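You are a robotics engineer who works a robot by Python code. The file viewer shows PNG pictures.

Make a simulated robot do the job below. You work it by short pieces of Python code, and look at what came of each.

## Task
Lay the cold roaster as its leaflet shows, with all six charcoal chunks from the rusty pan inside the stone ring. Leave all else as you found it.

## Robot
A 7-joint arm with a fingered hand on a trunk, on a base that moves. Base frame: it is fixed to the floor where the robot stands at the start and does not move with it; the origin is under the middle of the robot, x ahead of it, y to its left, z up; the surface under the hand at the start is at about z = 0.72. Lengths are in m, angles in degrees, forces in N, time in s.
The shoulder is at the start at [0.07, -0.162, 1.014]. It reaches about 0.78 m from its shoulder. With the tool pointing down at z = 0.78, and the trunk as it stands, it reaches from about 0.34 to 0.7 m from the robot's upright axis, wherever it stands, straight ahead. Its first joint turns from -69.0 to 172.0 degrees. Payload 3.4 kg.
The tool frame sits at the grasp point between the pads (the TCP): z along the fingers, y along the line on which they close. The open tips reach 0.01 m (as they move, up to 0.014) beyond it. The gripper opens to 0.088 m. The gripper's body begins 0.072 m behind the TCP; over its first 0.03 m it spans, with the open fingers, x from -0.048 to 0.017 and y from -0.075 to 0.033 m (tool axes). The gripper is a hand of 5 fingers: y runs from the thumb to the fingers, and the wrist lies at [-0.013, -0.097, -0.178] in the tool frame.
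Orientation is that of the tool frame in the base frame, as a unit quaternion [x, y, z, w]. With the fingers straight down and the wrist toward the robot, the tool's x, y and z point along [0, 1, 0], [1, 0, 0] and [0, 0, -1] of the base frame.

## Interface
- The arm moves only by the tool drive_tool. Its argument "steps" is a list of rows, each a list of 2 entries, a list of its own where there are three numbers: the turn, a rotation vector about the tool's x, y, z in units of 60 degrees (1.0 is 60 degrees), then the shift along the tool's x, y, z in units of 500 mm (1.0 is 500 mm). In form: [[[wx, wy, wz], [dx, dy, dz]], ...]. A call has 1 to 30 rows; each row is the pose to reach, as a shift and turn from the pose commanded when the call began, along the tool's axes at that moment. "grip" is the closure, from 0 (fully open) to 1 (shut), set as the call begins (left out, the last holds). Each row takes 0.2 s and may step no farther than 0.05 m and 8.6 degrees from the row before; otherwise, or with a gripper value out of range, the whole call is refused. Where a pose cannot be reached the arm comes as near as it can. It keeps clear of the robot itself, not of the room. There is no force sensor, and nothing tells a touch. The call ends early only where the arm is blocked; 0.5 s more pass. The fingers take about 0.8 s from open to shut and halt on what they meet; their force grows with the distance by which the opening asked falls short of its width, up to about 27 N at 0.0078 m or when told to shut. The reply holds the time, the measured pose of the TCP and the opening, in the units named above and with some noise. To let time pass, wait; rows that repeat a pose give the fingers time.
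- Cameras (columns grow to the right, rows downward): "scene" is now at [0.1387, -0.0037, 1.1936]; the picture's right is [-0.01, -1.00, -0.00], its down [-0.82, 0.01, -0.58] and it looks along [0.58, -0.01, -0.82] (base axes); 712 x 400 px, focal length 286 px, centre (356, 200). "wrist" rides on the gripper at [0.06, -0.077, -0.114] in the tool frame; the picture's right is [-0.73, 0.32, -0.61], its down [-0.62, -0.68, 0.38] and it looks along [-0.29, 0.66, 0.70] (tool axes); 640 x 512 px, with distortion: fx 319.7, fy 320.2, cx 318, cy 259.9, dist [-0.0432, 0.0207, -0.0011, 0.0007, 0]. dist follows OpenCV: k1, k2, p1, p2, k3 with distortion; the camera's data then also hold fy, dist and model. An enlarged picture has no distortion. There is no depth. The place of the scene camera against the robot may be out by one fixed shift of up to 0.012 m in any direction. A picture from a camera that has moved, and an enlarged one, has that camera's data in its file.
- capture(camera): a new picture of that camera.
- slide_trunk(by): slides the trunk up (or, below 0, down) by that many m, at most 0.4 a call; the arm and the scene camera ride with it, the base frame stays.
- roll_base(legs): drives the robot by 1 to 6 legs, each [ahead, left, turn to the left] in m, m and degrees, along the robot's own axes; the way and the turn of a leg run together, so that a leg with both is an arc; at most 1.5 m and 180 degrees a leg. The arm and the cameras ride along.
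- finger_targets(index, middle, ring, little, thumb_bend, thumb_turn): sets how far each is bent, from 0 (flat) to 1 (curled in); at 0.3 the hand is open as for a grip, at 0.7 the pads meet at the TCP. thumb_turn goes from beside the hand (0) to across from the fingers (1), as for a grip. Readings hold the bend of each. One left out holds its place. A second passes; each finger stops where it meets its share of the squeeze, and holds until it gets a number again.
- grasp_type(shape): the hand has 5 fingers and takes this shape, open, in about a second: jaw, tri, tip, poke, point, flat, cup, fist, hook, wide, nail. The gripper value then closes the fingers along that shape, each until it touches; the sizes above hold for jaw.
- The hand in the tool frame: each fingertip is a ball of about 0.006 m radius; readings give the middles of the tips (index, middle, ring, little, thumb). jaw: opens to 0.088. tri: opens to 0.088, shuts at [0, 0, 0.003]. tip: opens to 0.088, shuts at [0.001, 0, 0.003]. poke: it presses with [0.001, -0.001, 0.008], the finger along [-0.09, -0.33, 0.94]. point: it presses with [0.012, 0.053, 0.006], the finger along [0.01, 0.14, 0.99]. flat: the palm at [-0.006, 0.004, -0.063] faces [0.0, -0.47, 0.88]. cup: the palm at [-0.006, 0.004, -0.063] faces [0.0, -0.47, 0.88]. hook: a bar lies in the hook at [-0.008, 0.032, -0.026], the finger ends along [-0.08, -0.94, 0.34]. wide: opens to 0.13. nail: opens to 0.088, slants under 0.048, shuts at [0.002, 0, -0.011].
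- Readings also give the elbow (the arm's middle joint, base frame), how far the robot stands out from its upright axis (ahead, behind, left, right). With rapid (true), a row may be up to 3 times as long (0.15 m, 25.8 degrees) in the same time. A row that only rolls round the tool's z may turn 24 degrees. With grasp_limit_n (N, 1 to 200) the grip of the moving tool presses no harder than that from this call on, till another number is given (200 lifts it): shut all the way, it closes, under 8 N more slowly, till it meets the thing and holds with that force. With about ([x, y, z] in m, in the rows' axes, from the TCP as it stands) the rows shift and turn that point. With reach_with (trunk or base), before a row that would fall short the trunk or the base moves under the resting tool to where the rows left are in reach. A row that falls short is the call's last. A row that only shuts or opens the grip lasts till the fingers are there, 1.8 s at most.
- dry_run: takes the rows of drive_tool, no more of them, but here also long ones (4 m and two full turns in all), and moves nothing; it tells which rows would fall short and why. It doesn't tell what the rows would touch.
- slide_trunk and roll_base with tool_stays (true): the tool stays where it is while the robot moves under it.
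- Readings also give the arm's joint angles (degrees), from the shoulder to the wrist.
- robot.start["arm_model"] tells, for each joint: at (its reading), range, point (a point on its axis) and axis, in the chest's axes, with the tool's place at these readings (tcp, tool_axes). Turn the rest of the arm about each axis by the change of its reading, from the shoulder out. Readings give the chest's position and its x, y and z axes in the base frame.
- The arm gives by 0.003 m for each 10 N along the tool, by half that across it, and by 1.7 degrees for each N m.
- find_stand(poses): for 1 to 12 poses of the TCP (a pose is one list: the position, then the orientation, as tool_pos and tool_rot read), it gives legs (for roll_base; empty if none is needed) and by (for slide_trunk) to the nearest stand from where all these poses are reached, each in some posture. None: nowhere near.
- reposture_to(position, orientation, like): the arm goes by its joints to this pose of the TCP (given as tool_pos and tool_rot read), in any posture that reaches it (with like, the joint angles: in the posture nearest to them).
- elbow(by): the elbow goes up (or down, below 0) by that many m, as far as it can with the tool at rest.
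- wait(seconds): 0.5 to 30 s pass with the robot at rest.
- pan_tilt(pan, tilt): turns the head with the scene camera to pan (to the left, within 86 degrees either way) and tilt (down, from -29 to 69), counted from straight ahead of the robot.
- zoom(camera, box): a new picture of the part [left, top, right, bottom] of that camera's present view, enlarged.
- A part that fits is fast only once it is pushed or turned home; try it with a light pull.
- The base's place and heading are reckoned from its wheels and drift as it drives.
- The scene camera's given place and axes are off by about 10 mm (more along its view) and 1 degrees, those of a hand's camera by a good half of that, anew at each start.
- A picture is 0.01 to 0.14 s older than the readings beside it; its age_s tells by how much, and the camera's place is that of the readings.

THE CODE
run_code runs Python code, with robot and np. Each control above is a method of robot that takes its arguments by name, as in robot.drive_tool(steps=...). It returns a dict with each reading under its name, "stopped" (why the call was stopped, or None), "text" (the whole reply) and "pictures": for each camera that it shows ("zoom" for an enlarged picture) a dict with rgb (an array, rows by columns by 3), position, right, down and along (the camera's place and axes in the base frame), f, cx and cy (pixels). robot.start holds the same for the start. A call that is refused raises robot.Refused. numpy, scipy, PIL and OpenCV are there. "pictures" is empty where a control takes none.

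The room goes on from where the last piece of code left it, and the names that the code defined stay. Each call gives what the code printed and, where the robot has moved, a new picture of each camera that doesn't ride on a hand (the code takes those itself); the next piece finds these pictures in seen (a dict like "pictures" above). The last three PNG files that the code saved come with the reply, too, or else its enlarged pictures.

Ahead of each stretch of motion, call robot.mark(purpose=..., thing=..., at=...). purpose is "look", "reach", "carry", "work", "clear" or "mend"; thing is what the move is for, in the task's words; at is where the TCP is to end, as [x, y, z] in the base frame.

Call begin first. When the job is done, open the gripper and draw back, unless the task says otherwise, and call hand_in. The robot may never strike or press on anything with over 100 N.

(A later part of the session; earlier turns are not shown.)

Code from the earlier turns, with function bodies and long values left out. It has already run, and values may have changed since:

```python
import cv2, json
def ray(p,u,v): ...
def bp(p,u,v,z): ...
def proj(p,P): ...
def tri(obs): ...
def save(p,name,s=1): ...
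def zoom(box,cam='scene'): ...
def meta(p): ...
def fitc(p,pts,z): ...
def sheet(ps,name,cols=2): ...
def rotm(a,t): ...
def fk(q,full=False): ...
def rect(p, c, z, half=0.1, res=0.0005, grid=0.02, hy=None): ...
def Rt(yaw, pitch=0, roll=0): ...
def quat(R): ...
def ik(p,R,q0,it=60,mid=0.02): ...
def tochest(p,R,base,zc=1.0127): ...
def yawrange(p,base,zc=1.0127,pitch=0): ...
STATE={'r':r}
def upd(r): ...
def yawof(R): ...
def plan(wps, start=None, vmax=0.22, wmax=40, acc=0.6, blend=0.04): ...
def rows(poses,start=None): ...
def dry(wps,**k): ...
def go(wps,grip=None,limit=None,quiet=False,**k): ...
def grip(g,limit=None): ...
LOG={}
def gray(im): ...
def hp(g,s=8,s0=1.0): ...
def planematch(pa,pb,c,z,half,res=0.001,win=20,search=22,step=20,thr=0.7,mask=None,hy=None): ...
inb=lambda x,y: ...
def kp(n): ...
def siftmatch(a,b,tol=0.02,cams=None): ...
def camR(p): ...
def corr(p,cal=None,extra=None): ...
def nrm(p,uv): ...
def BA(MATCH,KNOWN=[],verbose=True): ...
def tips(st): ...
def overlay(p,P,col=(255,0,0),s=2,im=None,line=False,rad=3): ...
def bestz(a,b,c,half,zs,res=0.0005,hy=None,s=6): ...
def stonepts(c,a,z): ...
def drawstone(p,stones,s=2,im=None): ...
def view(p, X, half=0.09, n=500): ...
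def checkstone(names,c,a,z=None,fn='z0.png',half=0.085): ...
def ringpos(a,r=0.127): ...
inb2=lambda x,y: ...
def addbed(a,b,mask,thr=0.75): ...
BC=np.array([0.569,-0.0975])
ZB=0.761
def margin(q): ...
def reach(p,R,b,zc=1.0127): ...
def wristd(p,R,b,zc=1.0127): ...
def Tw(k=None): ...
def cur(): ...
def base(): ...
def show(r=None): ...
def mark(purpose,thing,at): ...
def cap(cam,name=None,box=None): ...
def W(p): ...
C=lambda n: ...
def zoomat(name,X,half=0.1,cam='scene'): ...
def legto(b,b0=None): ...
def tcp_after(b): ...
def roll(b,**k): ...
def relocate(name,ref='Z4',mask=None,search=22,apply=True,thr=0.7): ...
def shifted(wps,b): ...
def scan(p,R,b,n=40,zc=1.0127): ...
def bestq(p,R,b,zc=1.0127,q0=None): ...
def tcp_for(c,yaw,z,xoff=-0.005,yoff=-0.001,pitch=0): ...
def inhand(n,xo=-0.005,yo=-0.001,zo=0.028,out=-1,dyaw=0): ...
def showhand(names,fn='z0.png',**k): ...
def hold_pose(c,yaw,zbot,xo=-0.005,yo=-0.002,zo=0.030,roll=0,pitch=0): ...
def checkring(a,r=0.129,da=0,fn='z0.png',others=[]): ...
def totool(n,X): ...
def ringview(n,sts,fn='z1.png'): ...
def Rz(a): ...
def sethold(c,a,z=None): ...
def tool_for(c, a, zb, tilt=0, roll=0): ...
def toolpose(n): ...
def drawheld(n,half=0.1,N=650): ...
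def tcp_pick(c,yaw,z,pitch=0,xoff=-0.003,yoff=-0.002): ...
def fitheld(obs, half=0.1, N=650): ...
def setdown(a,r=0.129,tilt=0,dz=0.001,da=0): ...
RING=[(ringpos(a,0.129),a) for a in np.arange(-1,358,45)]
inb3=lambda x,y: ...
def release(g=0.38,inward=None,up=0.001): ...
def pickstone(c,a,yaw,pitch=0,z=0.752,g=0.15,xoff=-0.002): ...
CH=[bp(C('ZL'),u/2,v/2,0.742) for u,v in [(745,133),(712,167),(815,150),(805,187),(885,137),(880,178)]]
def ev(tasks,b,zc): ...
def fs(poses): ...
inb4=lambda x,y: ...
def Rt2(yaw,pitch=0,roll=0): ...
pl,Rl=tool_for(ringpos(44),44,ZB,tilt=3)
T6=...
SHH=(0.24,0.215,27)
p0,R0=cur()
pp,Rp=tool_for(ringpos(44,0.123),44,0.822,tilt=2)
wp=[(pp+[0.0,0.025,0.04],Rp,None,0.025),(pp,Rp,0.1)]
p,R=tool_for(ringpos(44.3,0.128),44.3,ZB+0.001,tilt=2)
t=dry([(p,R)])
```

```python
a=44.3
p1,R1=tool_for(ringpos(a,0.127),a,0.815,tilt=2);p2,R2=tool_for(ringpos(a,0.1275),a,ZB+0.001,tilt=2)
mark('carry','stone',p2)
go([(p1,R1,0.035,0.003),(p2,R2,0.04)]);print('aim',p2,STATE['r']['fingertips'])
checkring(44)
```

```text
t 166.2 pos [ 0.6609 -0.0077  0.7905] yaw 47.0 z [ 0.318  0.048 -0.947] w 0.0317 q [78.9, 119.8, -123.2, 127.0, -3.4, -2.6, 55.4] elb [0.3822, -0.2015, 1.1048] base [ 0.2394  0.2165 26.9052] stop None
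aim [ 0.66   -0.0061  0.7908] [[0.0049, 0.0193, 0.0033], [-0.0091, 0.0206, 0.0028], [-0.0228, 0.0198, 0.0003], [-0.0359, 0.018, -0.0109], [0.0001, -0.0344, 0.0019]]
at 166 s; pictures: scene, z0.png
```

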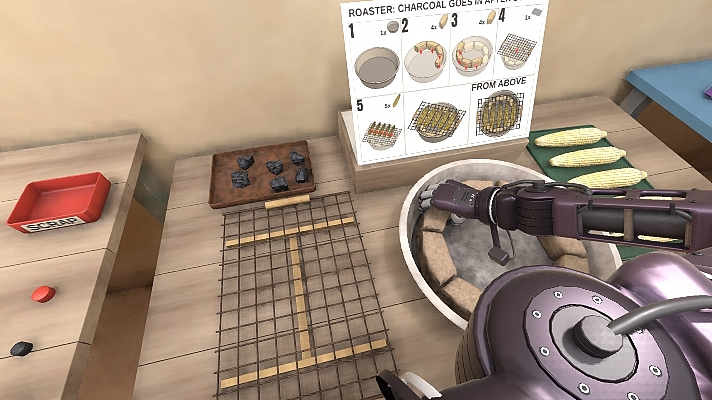

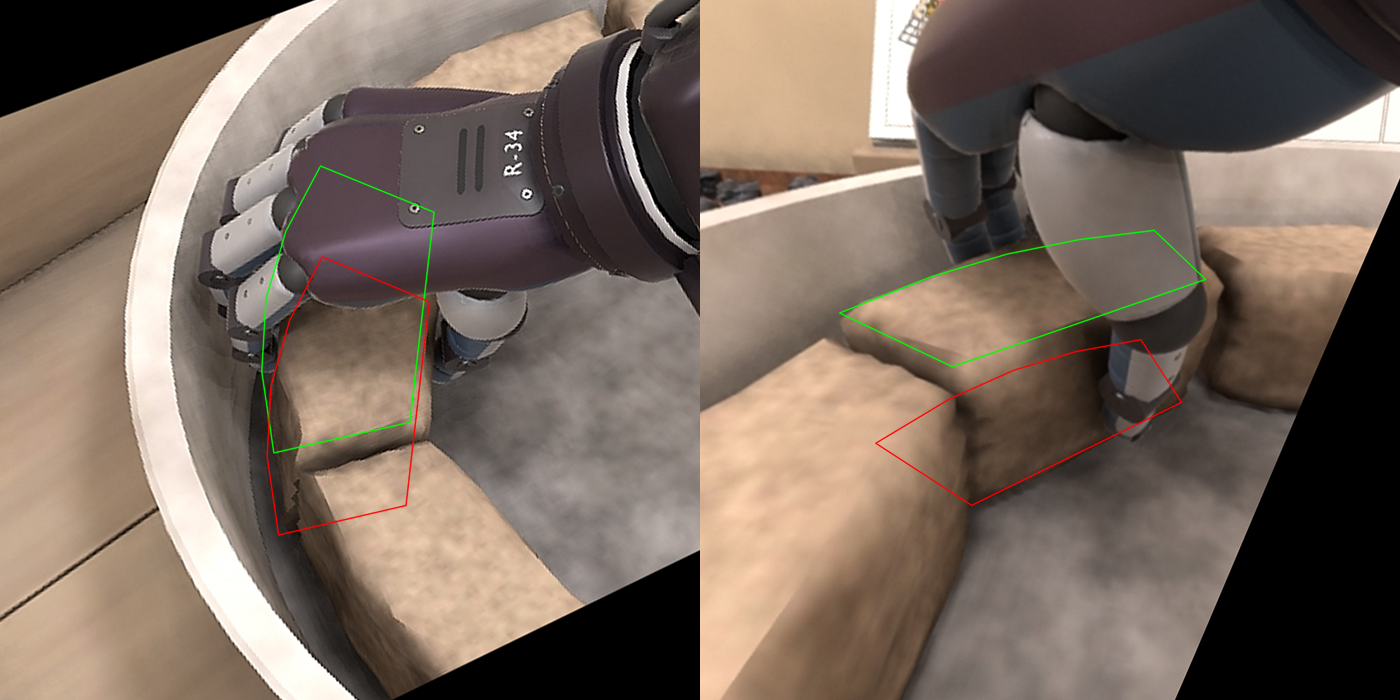

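```python
zoomat('Z42',[0.895,0.335,0.74],0.11)
mark('clear','stone',[0.66,0.05,0.89])
release(inward=0.0005,up=0.0)
p0,R0=cur()
wp=[(p0+[0,0,0.055],R0,0.09,0.02),([0.66,0.03,0.885],Rt2(42,12,-8),None,0.04),([0.72,0.22,0.88],Rt2(30,8,0))]
t=dry(wp)
if 'every row' in t:
    mark('reach','charcoal',wp[-1][0]);go(wp)
cap('wrist','W29')
zoomat('Z43',[*BC,ZB],0.22);ringview('Z43',RING)
save(LOG['Z42'],'z0.png',2)
sheet([rect(C(n),[0.9,0.34],0.745,0.1,0.0004,0.02,0.14) for n in ['Z42','Z35','W29','ZL']],'z2.png')
```

```text
t 168.0 pos [ 0.6579 -0.0088  0.791 ] yaw 46.9 z [ 0.32   0.047 -0.946] w 0.056 q [78.9, 120.2, -123.4, 126.9, -3.5, -2.3, 55.3] elb [0.3823, -0.2007, 1.1075] base [ 0.2393  0.2165 26.9052] stop None
11 would fall short: row 7, 8 (row 7: joint 4 at its end (1 is at the shoulder); short by 0.021 m and 2.0 degrees; another posture of the arm reaches the last pose; with reach_with the robot looks for a place from which the rows are in reach)
fingertips at the last pose, as now bent (base frame): [[0.752, 0.246, 0.879], [0.757, 0.233, 0.879], [0.765, 0.221, 0.883], [0.772, 0.21, 0.893], [0.695, 0.207, 0.87]]
at 168 s; pictures: scene, z1.png, z0.png, z2.png
```

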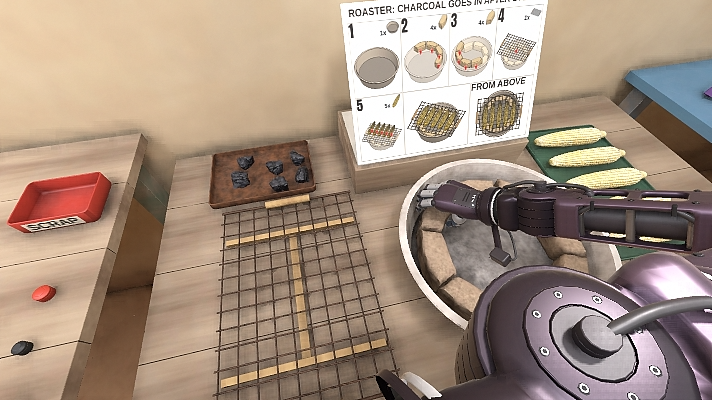

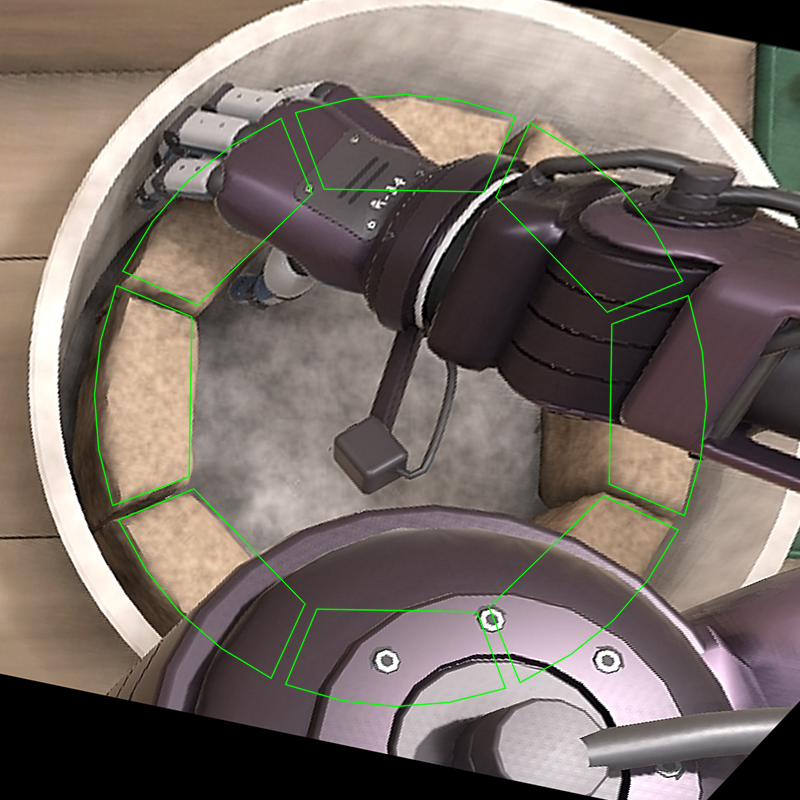

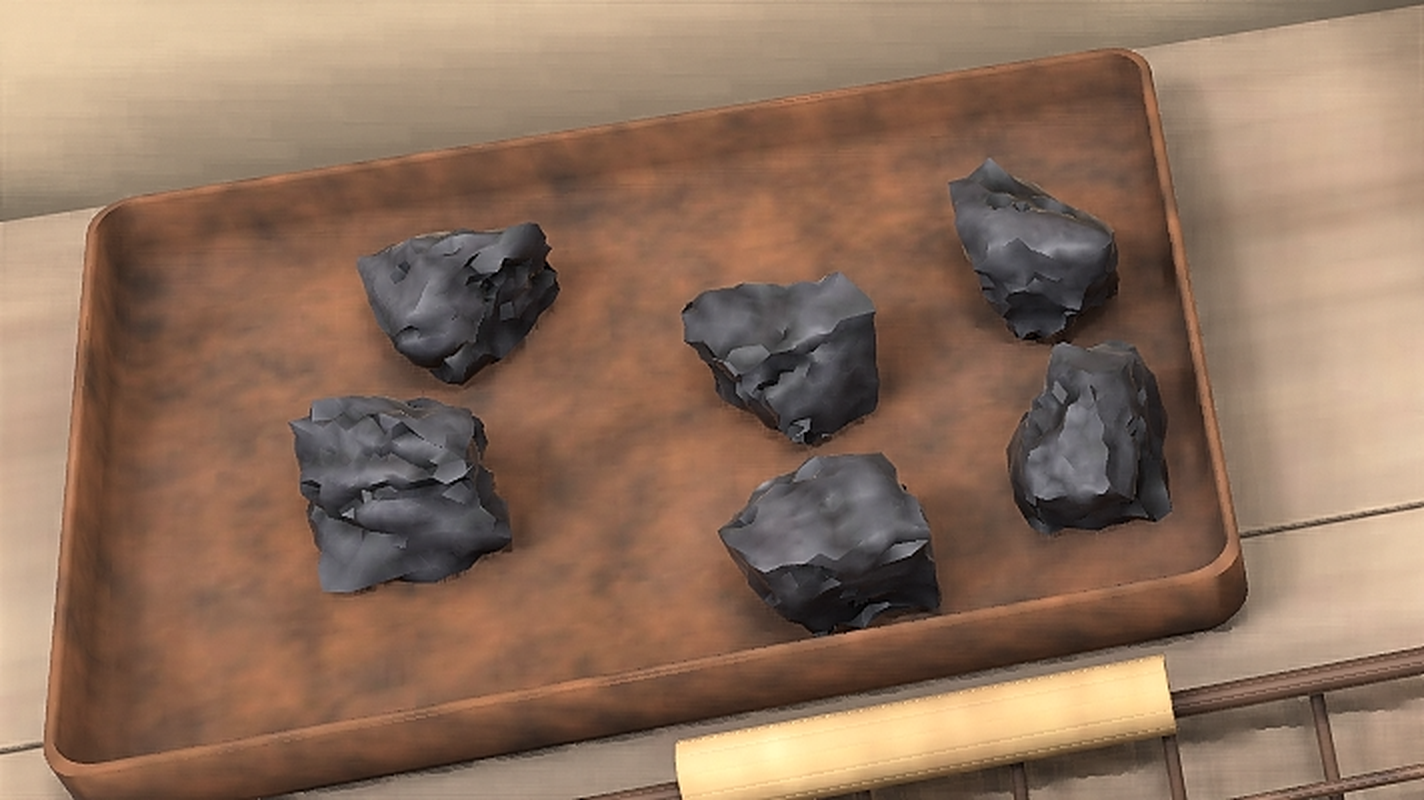

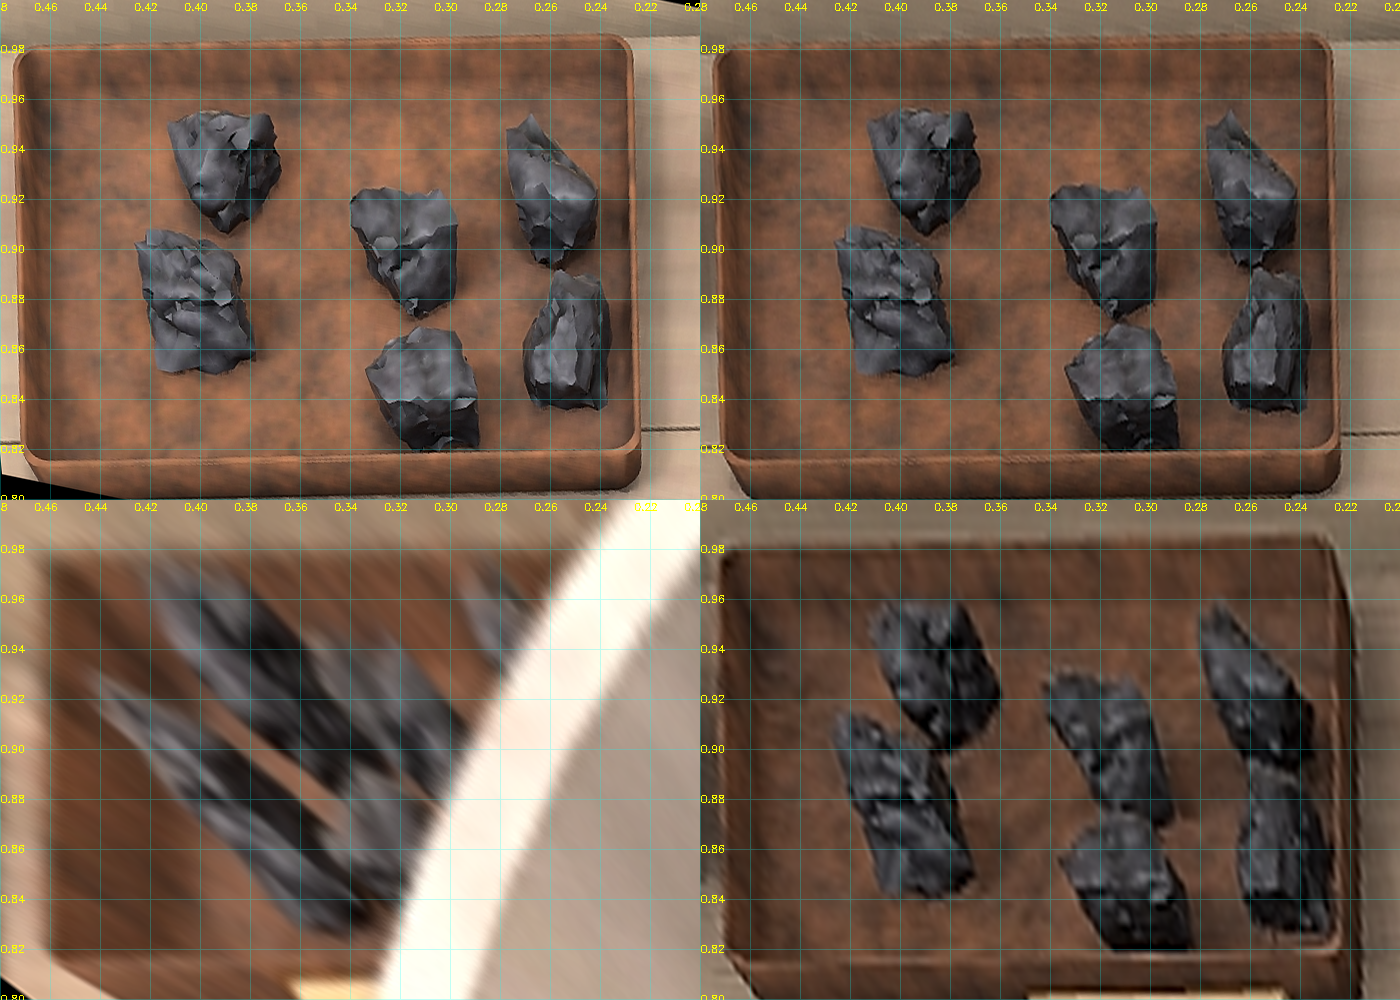

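```python
p0,R0=cur()
wp=[(p0+[0.002,0.002,0.055],R0,0.09,0.02),([0.69,0.04,0.885],Rt2(50,5,-3),None,0.04),([0.75,0.24,0.87],Rt(45),None,0.05),([0.84,0.36,0.84],Rt(45))]
t=dry(wp)
if 'every row' in t:
    mark('reach','charcoal',wp[-1][0]);go(wp)
    upd(robot.grasp_type(shape='tri'));print(STATE['r']['fingertips'],STATE['r']['bend'],STATE['r']['grip_width'])
    cap('wrist','W30')
    zoomat('Z43',[*BC,ZB],0.22);ringview('Z43',RING)
    save(LOG['W30'],'z0.png',1.5)
    sheet([rect(C(n),[0.9,0.34],0.74,0.1,0.0004,0.02,0.14) for n in ['Z42','W30']],'z2.png')
```

```text
15 every row is in reach
fingertips at the last pose, as now bent (base frame): [[0.865, 0.392, 0.833], [0.874, 0.381, 0.834], [0.884, 0.372, 0.837], [0.895, 0.364, 0.847], [0.82, 0.34, 0.834]]
t 173.2 pos [0.8455 0.3612 0.835 ] yaw 44.9 z [-0.005 -0.002 -1.   ] w 0.056 q [60.1, 37.9, -58.2, 86.4, 51.6, -65.7, 23.7] elb [0.6596, 0.0584, 0.9777] base [ 0.2393  0.2165 26.9052] stop None
[[0.0076, 0.0487, 0.0023], [-0.0073, 0.0504, 0.0039], [-0.0208, -0.0054, -0.0455], [-0.0319, -0.0077, -0.0465], [-0.0001, -0.0499, 0.0015]] [0.32, 0.3, 0.94, 0.92, 0.33, 0.98] 0.0811
at 175 s; pictures: scene, z1.png, z0.png, z2.png
```

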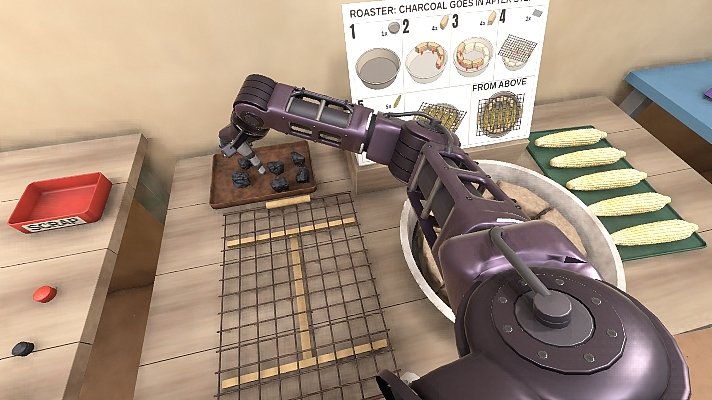

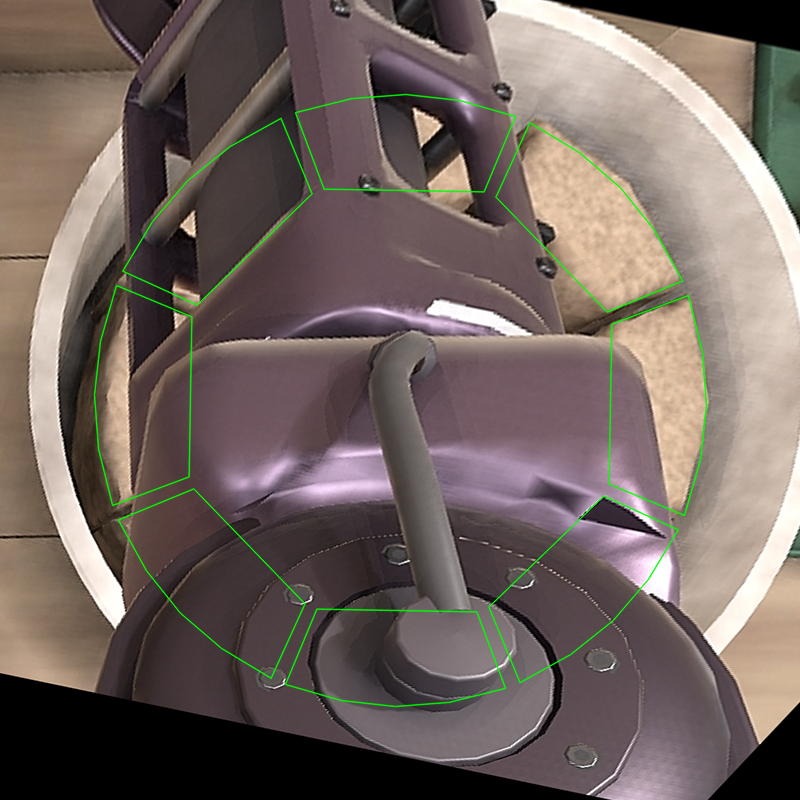

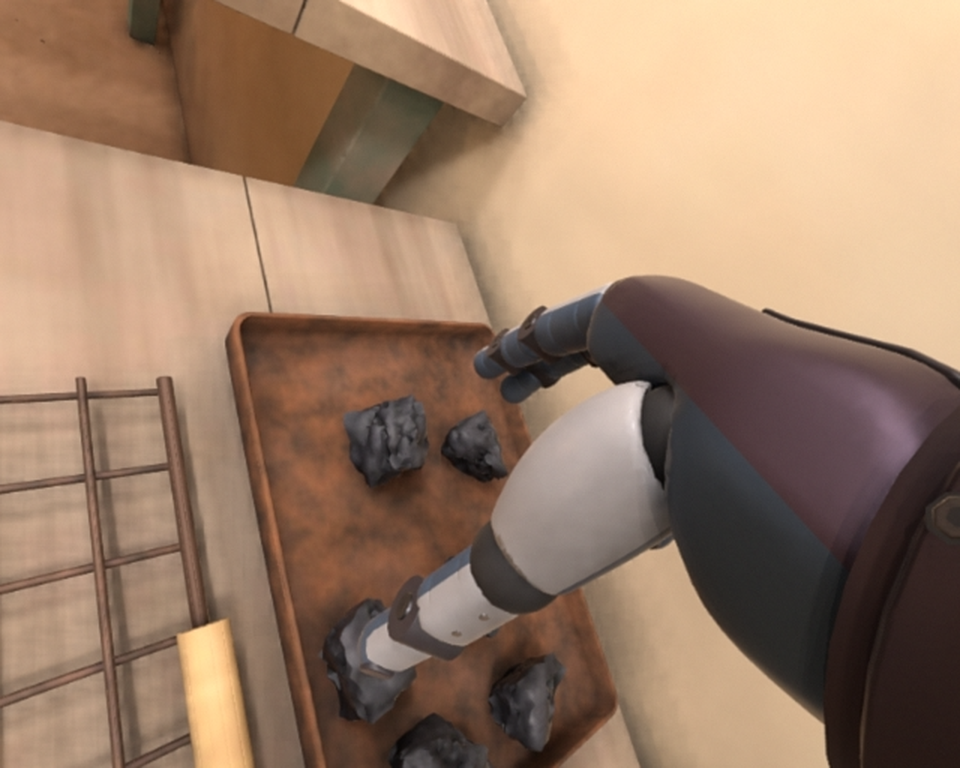

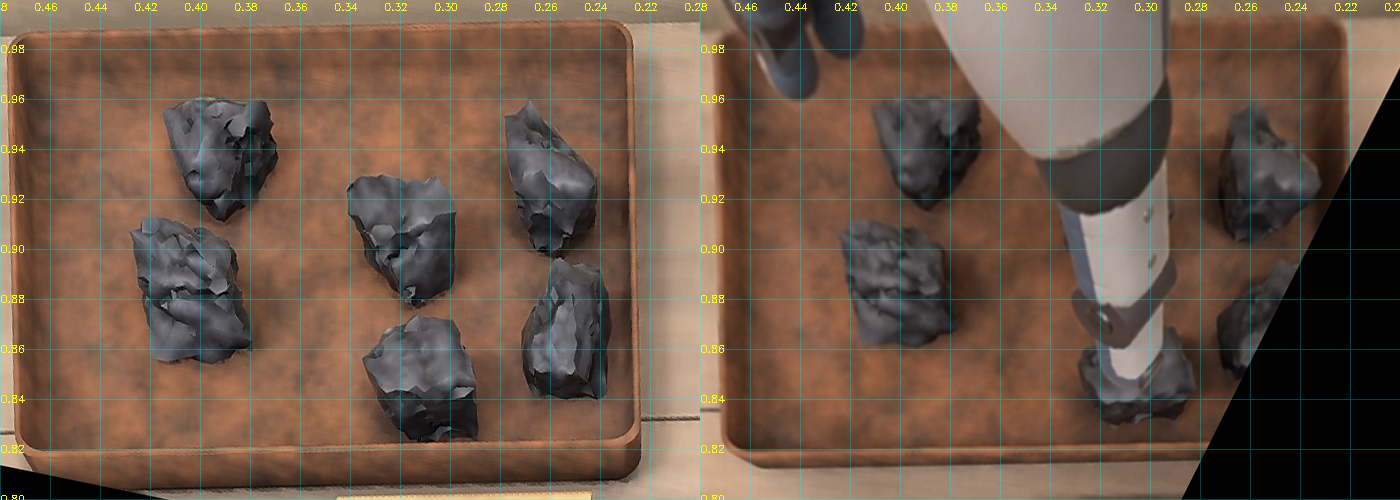

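```python
def darkmask(p,dil=1):
    im=p['rgb'].astype(np.int32);r,g,b=im[...,0],im[...,1],im[...,2]
    m=((r-b)<12+0.06*r).astype(np.uint8)
    return cv2.morphologyEx(m,cv2.MORPH_CLOSE,np.ones((3,3),np.uint8))
xs=np.arange(0.82,0.98,0.001);ys=np.arange(0.228,0.47,0.001);zs=np.arange(0.727,0.764,0.0015)
VX=np.stack(np.meshgrid(xs,ys,zs,indexing='ij'),-1).reshape(-1,3)
def carve(names,occl={}):
    keep=np.ones(len(VX),bool)
    for n in names:
        p=C(n);m=darkmask(p)
        if n in occl:
            m=m.copy()
            for poly in occl[n]: cv2.fillPoly(m,[np.array(poly,np.int32)],1)
        idx=np.where(keep)[0];uv=np.round(proj(p,VX[idx])).astype(int);H,Wd=m.shape
        ins=(uv[:,0]>=0)&(uv[:,0]<Wd)&(uv[:,1]>=0)&(uv[:,1]<H)
        k=np.ones(len(idx),bool);k[ins]=m[uv[ins,1],uv[ins,0]]>0;keep[idx]=k
    return keep.reshape(len(xs),len(ys),len(zs))
occ={'W30':[np.array([(365,625),(480,520),(500,470),(470,340),(960,250),(960,768),(700,768),(640,590),(560,605),(450,665),(380,675)])/1.5]}
V=carve(['Z42','ZL','W30'],occ)
from scipy import ndimage
def hmap(V): return np.where(V.any(2),zs[V.shape[2]-1-np.argmax(V[:,:,::-1],2)],0)
Hm=hmap(V)
def himg(Hm,s=5):
    g=np.clip((Hm-0.72)/0.045*255,0,255).astype(np.uint8)[::-1,::-1];im=cv2.resize(cv2.applyColorMap(g,cv2.COLORMAP_VIRIDIS)[...,::-1],None,fx=s,fy=s,interpolation=cv2.INTER_NEAREST).copy()
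    for gx in np.arange(0.82,0.98,0.02):
        r=int((xs[-1]-gx)/0.001*s);cv2.line(im,(0,r),(im.shape[1],r),(120,120,120),1);cv2.putText(im,f'{gx:.2f}',(0,r),0,0.4,(255,255,255))
    for gy in np.arange(0.24,0.47,0.02):
        k=int((ys[-1]-gy)/0.001*s);cv2.line(im,(k,0),(k,im.shape[0]),(120,120,120),1);cv2.putText(im,f'{gy:.2f}',(k,12),0,0.4,(255,255,255))
    return im
save(himg(Hm),'z0.png')
print('floor z',bestz(C('Z42'),C('W30'),[0.87,0.35],0.018,np.arange(0.715,0.74,0.001),hy=0.012))
```

```text
floor z (np.float64(0.729), np.float32(0.7152944))
at 175 s; pictures: z0.png
```

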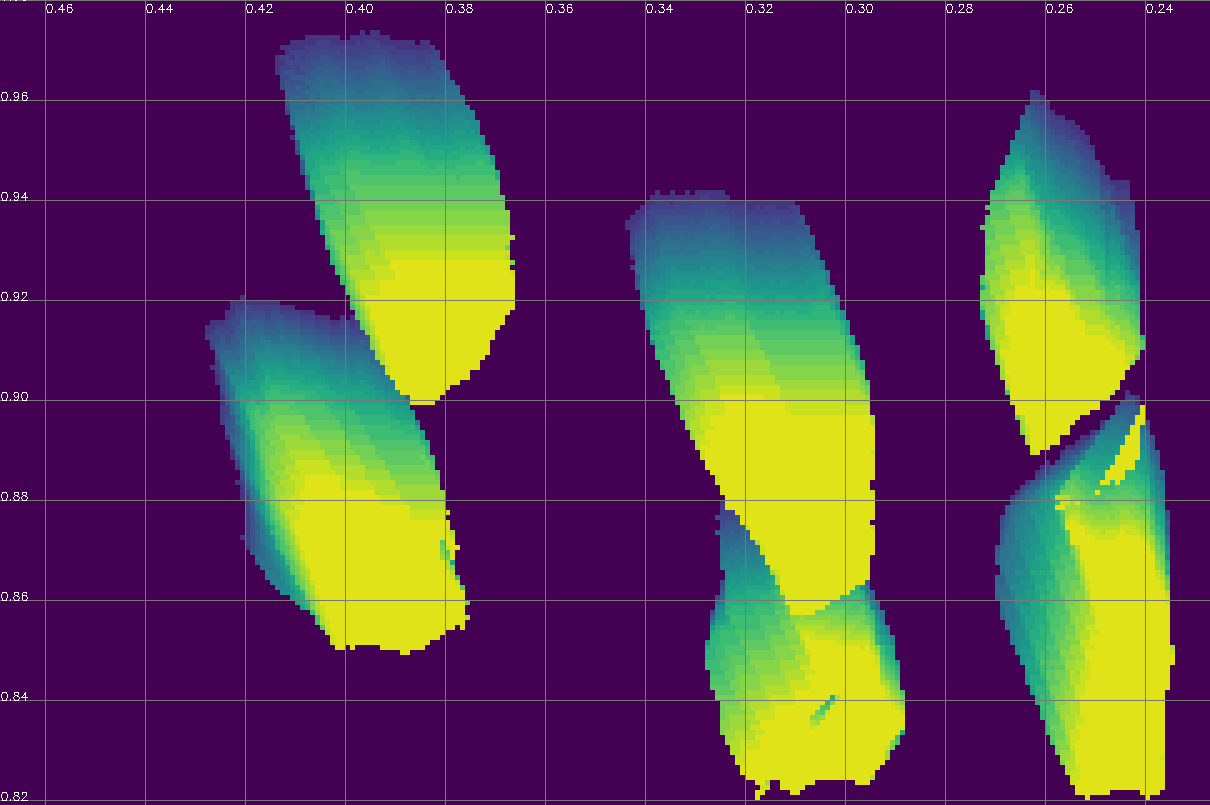

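```python
cap('scene','S44')
print('leaflet BL',tri([(C('ZL'),1003/2,141/2),(C('S44'),359,165)]))
def hand_outline(p,R,w):
    return np.array([p+R@v for v in ([0.0076,w/2+0.006,0.003],[-0.0073,w/2+0.006,0.003],[0,-w/2-0.006,0.002])])
def chunkview(names,c,yaw,w,R=None,fn='z0.png',z=0.74):
    R=Rt(yaw) if R is None else R;ims=[]
    for n in names:
        im=rect(C(n),c,z,0.06,0.0002,0.02)
        for P in hand_outline(np.array([c[0],c[1],z]),R,w):
            cv2.circle(im,(int((c[1]+0.06-P[1])/0.0002),int((c[0]+0.06-P[0])/0.0002)),30,(0,255,0),1,cv2.LINE_AA)
        cv2.drawMarker(im,(300,300),(255,0,0));ims.append(im)
    sheet(ims,fn,len(ims))
c=[0.885,0.401];R=Rt2(92,0,-14);pk=np.array([*c,0.7415]);pre=pk+[-0.006,0,0.045]
t=dry([(pre,R),(pk,R)])
if 'every row' in t:
    mark('reach','charcoal',pre)
    go([(pre,R)],grip=0.3)
    cap('wrist','W31');chunkview(['Z42','W30','W31'],c,92,0.06,R)
```

```text
leaflet BL (array([0.8037, 0.1243, 0.8159]), [array([ 0.4, -0.5]), array([-0.3,  0.4])])
9 every row is in reach
fingertips at the last pose, as now bent (base frame): [[0.875, 0.453, 0.74], [0.89, 0.455, 0.741], [0.894, 0.399, 0.793], [0.901, 0.398, 0.801], [0.887, 0.354, 0.743]]
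t 179.3 pos [0.8765 0.399  0.7891] yaw 92.1 z [ 0.24   0.012 -0.971] w 0.0633 q [62.9, 26.9, -59.5, 56.7, 79.2, -55.0, -52.6] elb [0.6659, 0.122, 0.9803] base [ 0.2393  0.2165 26.9052] stop None
at 179 s; pictures: scene, z0.png
```

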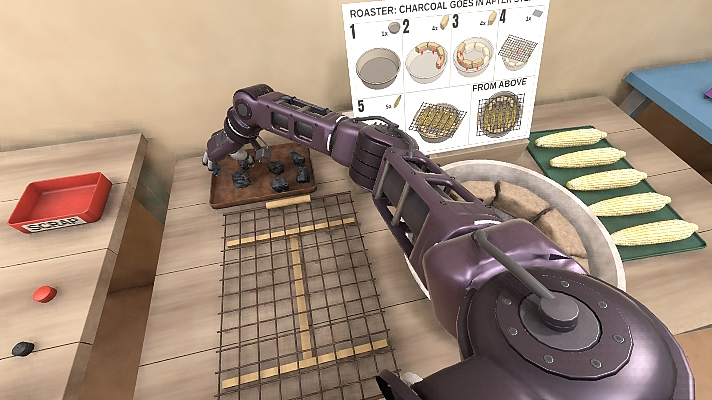

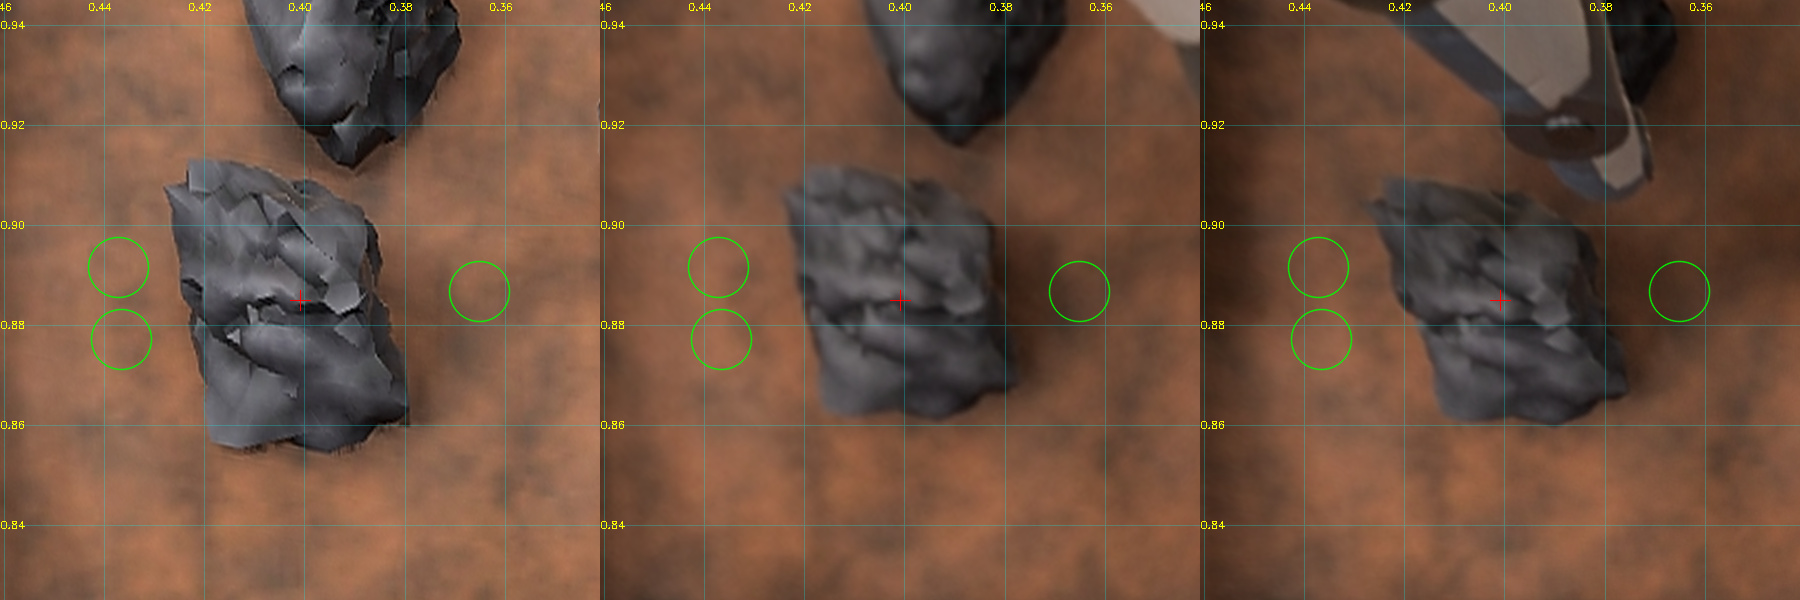

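```python
def pickchunk(c,R,z=0.7405,g=None):
    pk=np.array([c[0],c[1],z]);mark('reach','charcoal',pk)
    go([(pk+[0,0,0.025],R,0.07,0.012),(pk,R,0.05)],grip=g)
    grip(1.0,limit=10)
def liftchunk(dz=0.05):
    p0,R0=cur();go([(p0+[0,0,dz],R0,0.08)]);print(STATE['r']['fingertips'])
YD=60
def droppos(i,j): return np.r_[BC+Rt(YD)[:2,0]*0.05*i+Rt(YD)[:2,1]*0.033*j,0.780]
def carrywp(d,via=None):
    p0,R0=cur();Rd=Rt(YD)
    return (via or [(np.r_[p0[:2]+[-0.02,-0.01],0.83],R0,None,0.03)])+[([0.74,0.2,0.875],Rt(55),None,0.06),([0.65,0.0,0.88],Rt(58),None,0.05),(np.r_[d[:2],0.865],Rd,None,0.04),(d,Rd,0.09)]
pickchunk([0.885,0.401],R)
d=droppos(-1,1);mark('carry','charcoal',d)
liftchunk(0.04)
cap('wrist','W32');save(LOG['W32'],'z0.png',1.3)
wp=carrywp(d);t=dry(wp)
```

```text
t 180.8 pos [0.8828 0.4022 0.7405] yaw 92.3 z [ 0.242  0.002 -0.97 ] w 0.0633 q [60.7, 20.9, -58.0, 43.1, 81.1, -51.1, -63.4] elb [0.6541, 0.1521, 0.9643] base [ 0.2393  0.2165 26.9052] stop None
t 182.6 pos [0.8831 0.4016 0.7418] yaw 92.3 z [ 0.244  0.003 -0.97 ] w 0.0343 q [60.7, 20.9, -58.0, 43.3, 81.1, -51.1, -63.3] elb [0.6524, 0.1488, 0.968] base [ 0.2393  0.2165 26.9052] stop None
[[0.007, 0.018, 0.0033], [-0.0074, 0.0223, 0.0031], [-0.0202, -0.0062, -0.0488], [-0.0303, -0.0078, -0.0528], [-0.0004, -0.0275, 0.0016]] [0.59, 0.56, 0.96, 0.97, 0.53, 1.0]
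t 183.7 pos [0.8832 0.4018 0.7786] yaw 92.2 z [ 0.244  0.    -0.97 ] w 0.0074 q [64.3, 24.7, -61.7, 50.9, 81.7, -53.6, -56.1] elb [0.6664, 0.1329, 0.9788] base [ 0.2393  0.2165 26.9052] stop None
[[0.0079, 0.0072, 0.003], [-0.007, 0.0075, 0.0028], [-0.021, -0.0066, -0.0471], [-0.0306, -0.0066, -0.0527], [0.0001, -0.0118, 0.0029]]
20 every row is in reach
fingertips at the last pose, as now bent (base frame): [[0.628, -0.08, 0.777], [0.641, -0.088, 0.777], [0.647, -0.105, 0.825], [0.656, -0.111, 0.831], [0.627, -0.098, 0.777]]
at 184 s; pictures: scene, z0.png
```

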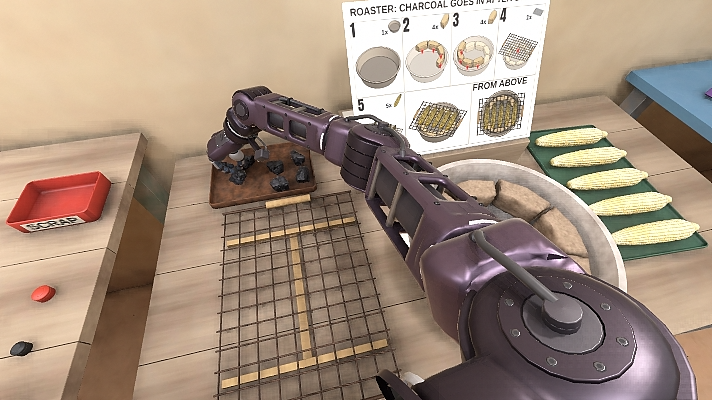

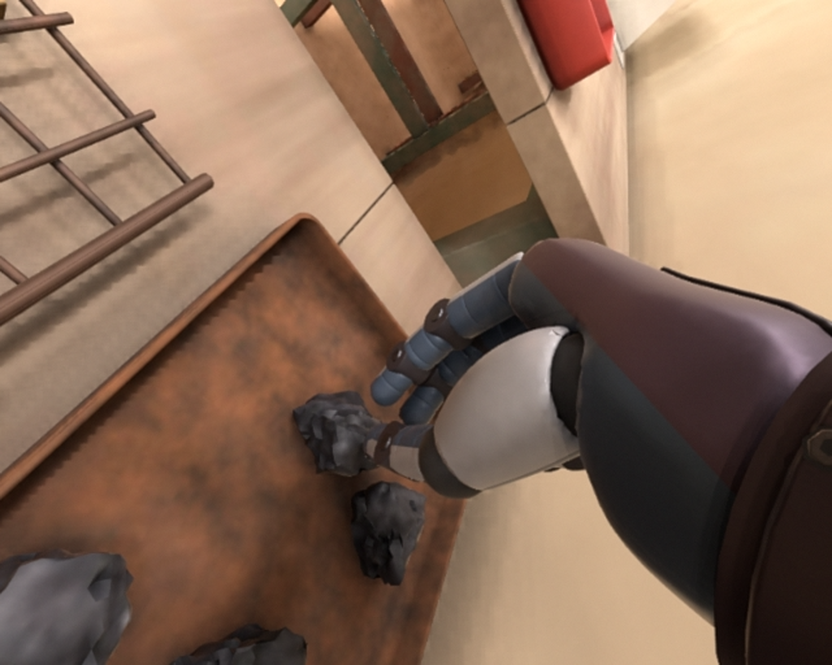

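```python
zoomat('Z45',[0.895,0.37,0.745],0.08)
save(LOG['Z45'],'z1.png',2)
sheet([rect(C(n),[0.91,0.39],0.74,0.07,0.0002,0.02) for n in ['Z45','W32']],'z0.png')
sheet([view(C(n),[0.895,0.35,0.74],0.13,700) for n in ['W28','W24']],'z2.png')
```

```text
at 184 s; pictures: z1.png, z0.png, z2.png
```

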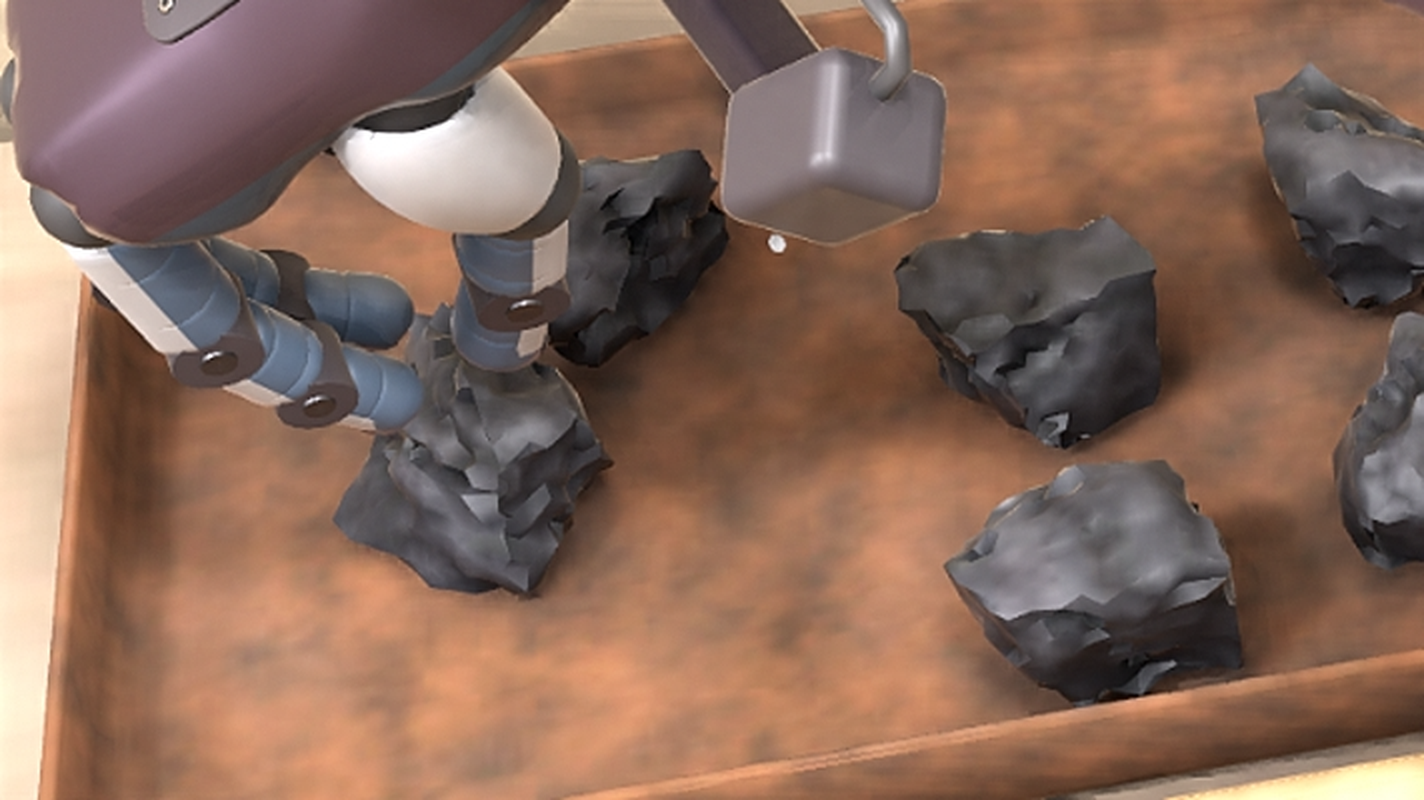

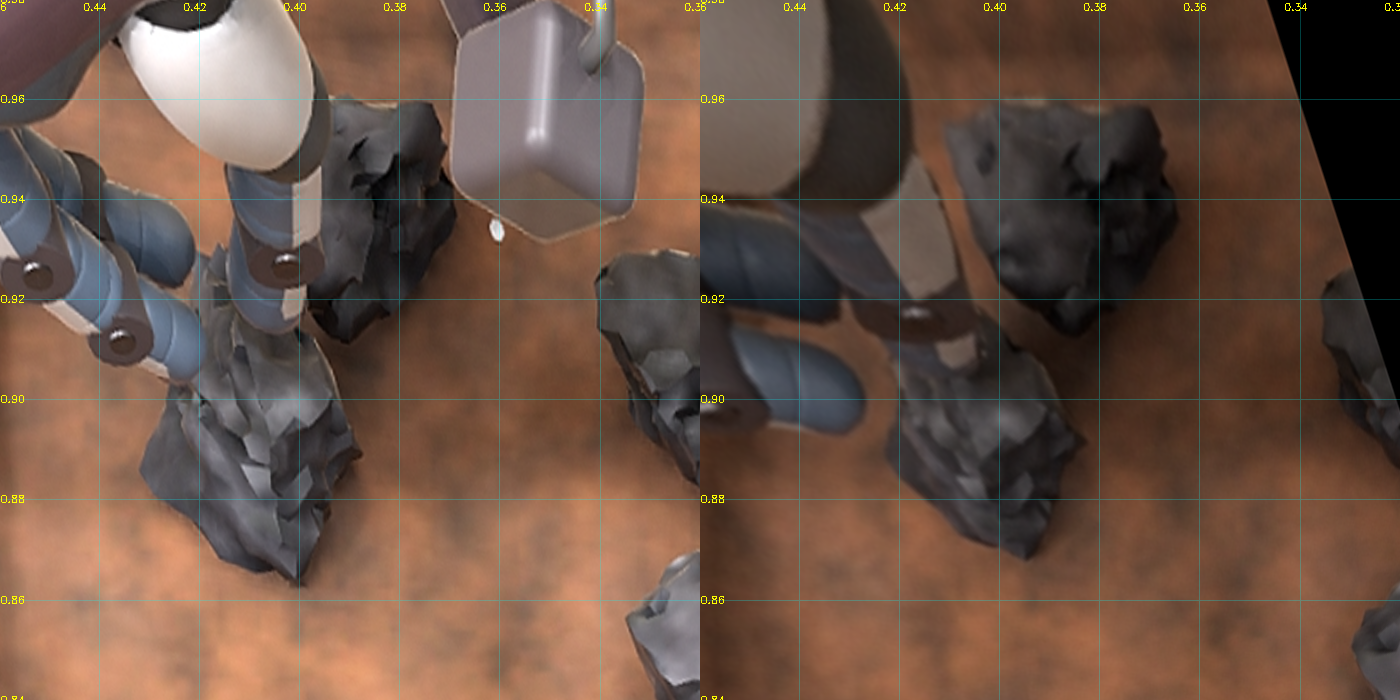

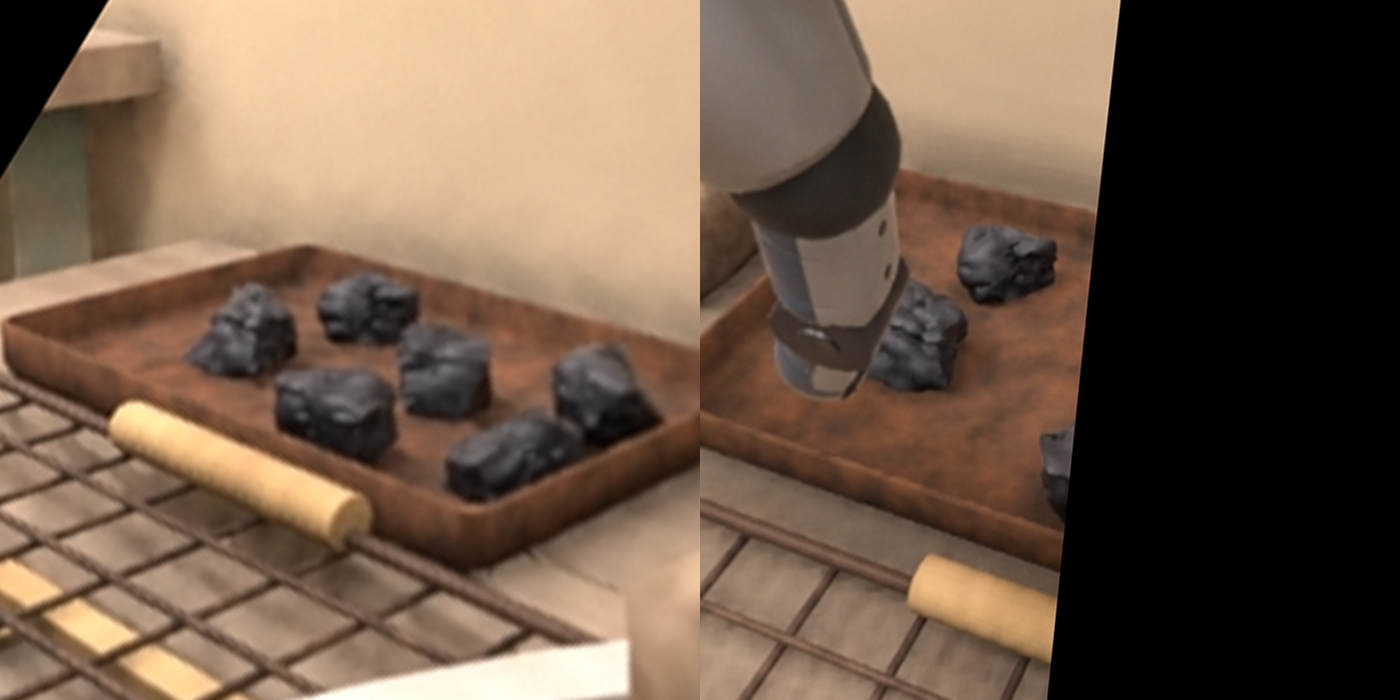

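```python
c=[0.902,0.405];R=Rt(56);pk=np.array([*c,0.738]);pre=pk+[0,0,0.05]
t=dry([(pre,R),(pk,R)])
if 'every row' in t:
    mark('mend','charcoal',pre)
    go([(pre,R)],grip=0.3)
    cap('wrist','W33');zoomat('Z46',[0.9,0.39,0.745],0.07);chunkview(['Z46','W32','W33'],c,56,0.06,R,z=0.737)
    sheet([view(C(n),[*c,0.74],0.05,700) for n in ['Z46','W33']],'z1.png')
```

```text
8 every row is in reach
fingertips at the last pose, as now bent (base frame): [[0.903, 0.419, 0.737], [0.915, 0.41, 0.737], [0.92, 0.392, 0.786], [0.928, 0.386, 0.792], [0.9, 0.401, 0.738]]
t 185.8 pos [0.9038 0.4051 0.7883] yaw 55.7 z [-0.001  0.004 -1.   ] w 0.062 q [66.3, 22.9, -62.0, 48.7, 68.2, -51.8, -10.3] elb [0.6645, 0.1454, 0.9879] base [ 0.2393  0.2165 26.9052] stop None
at 186 s; pictures: scene, z0.png, z1.png
```

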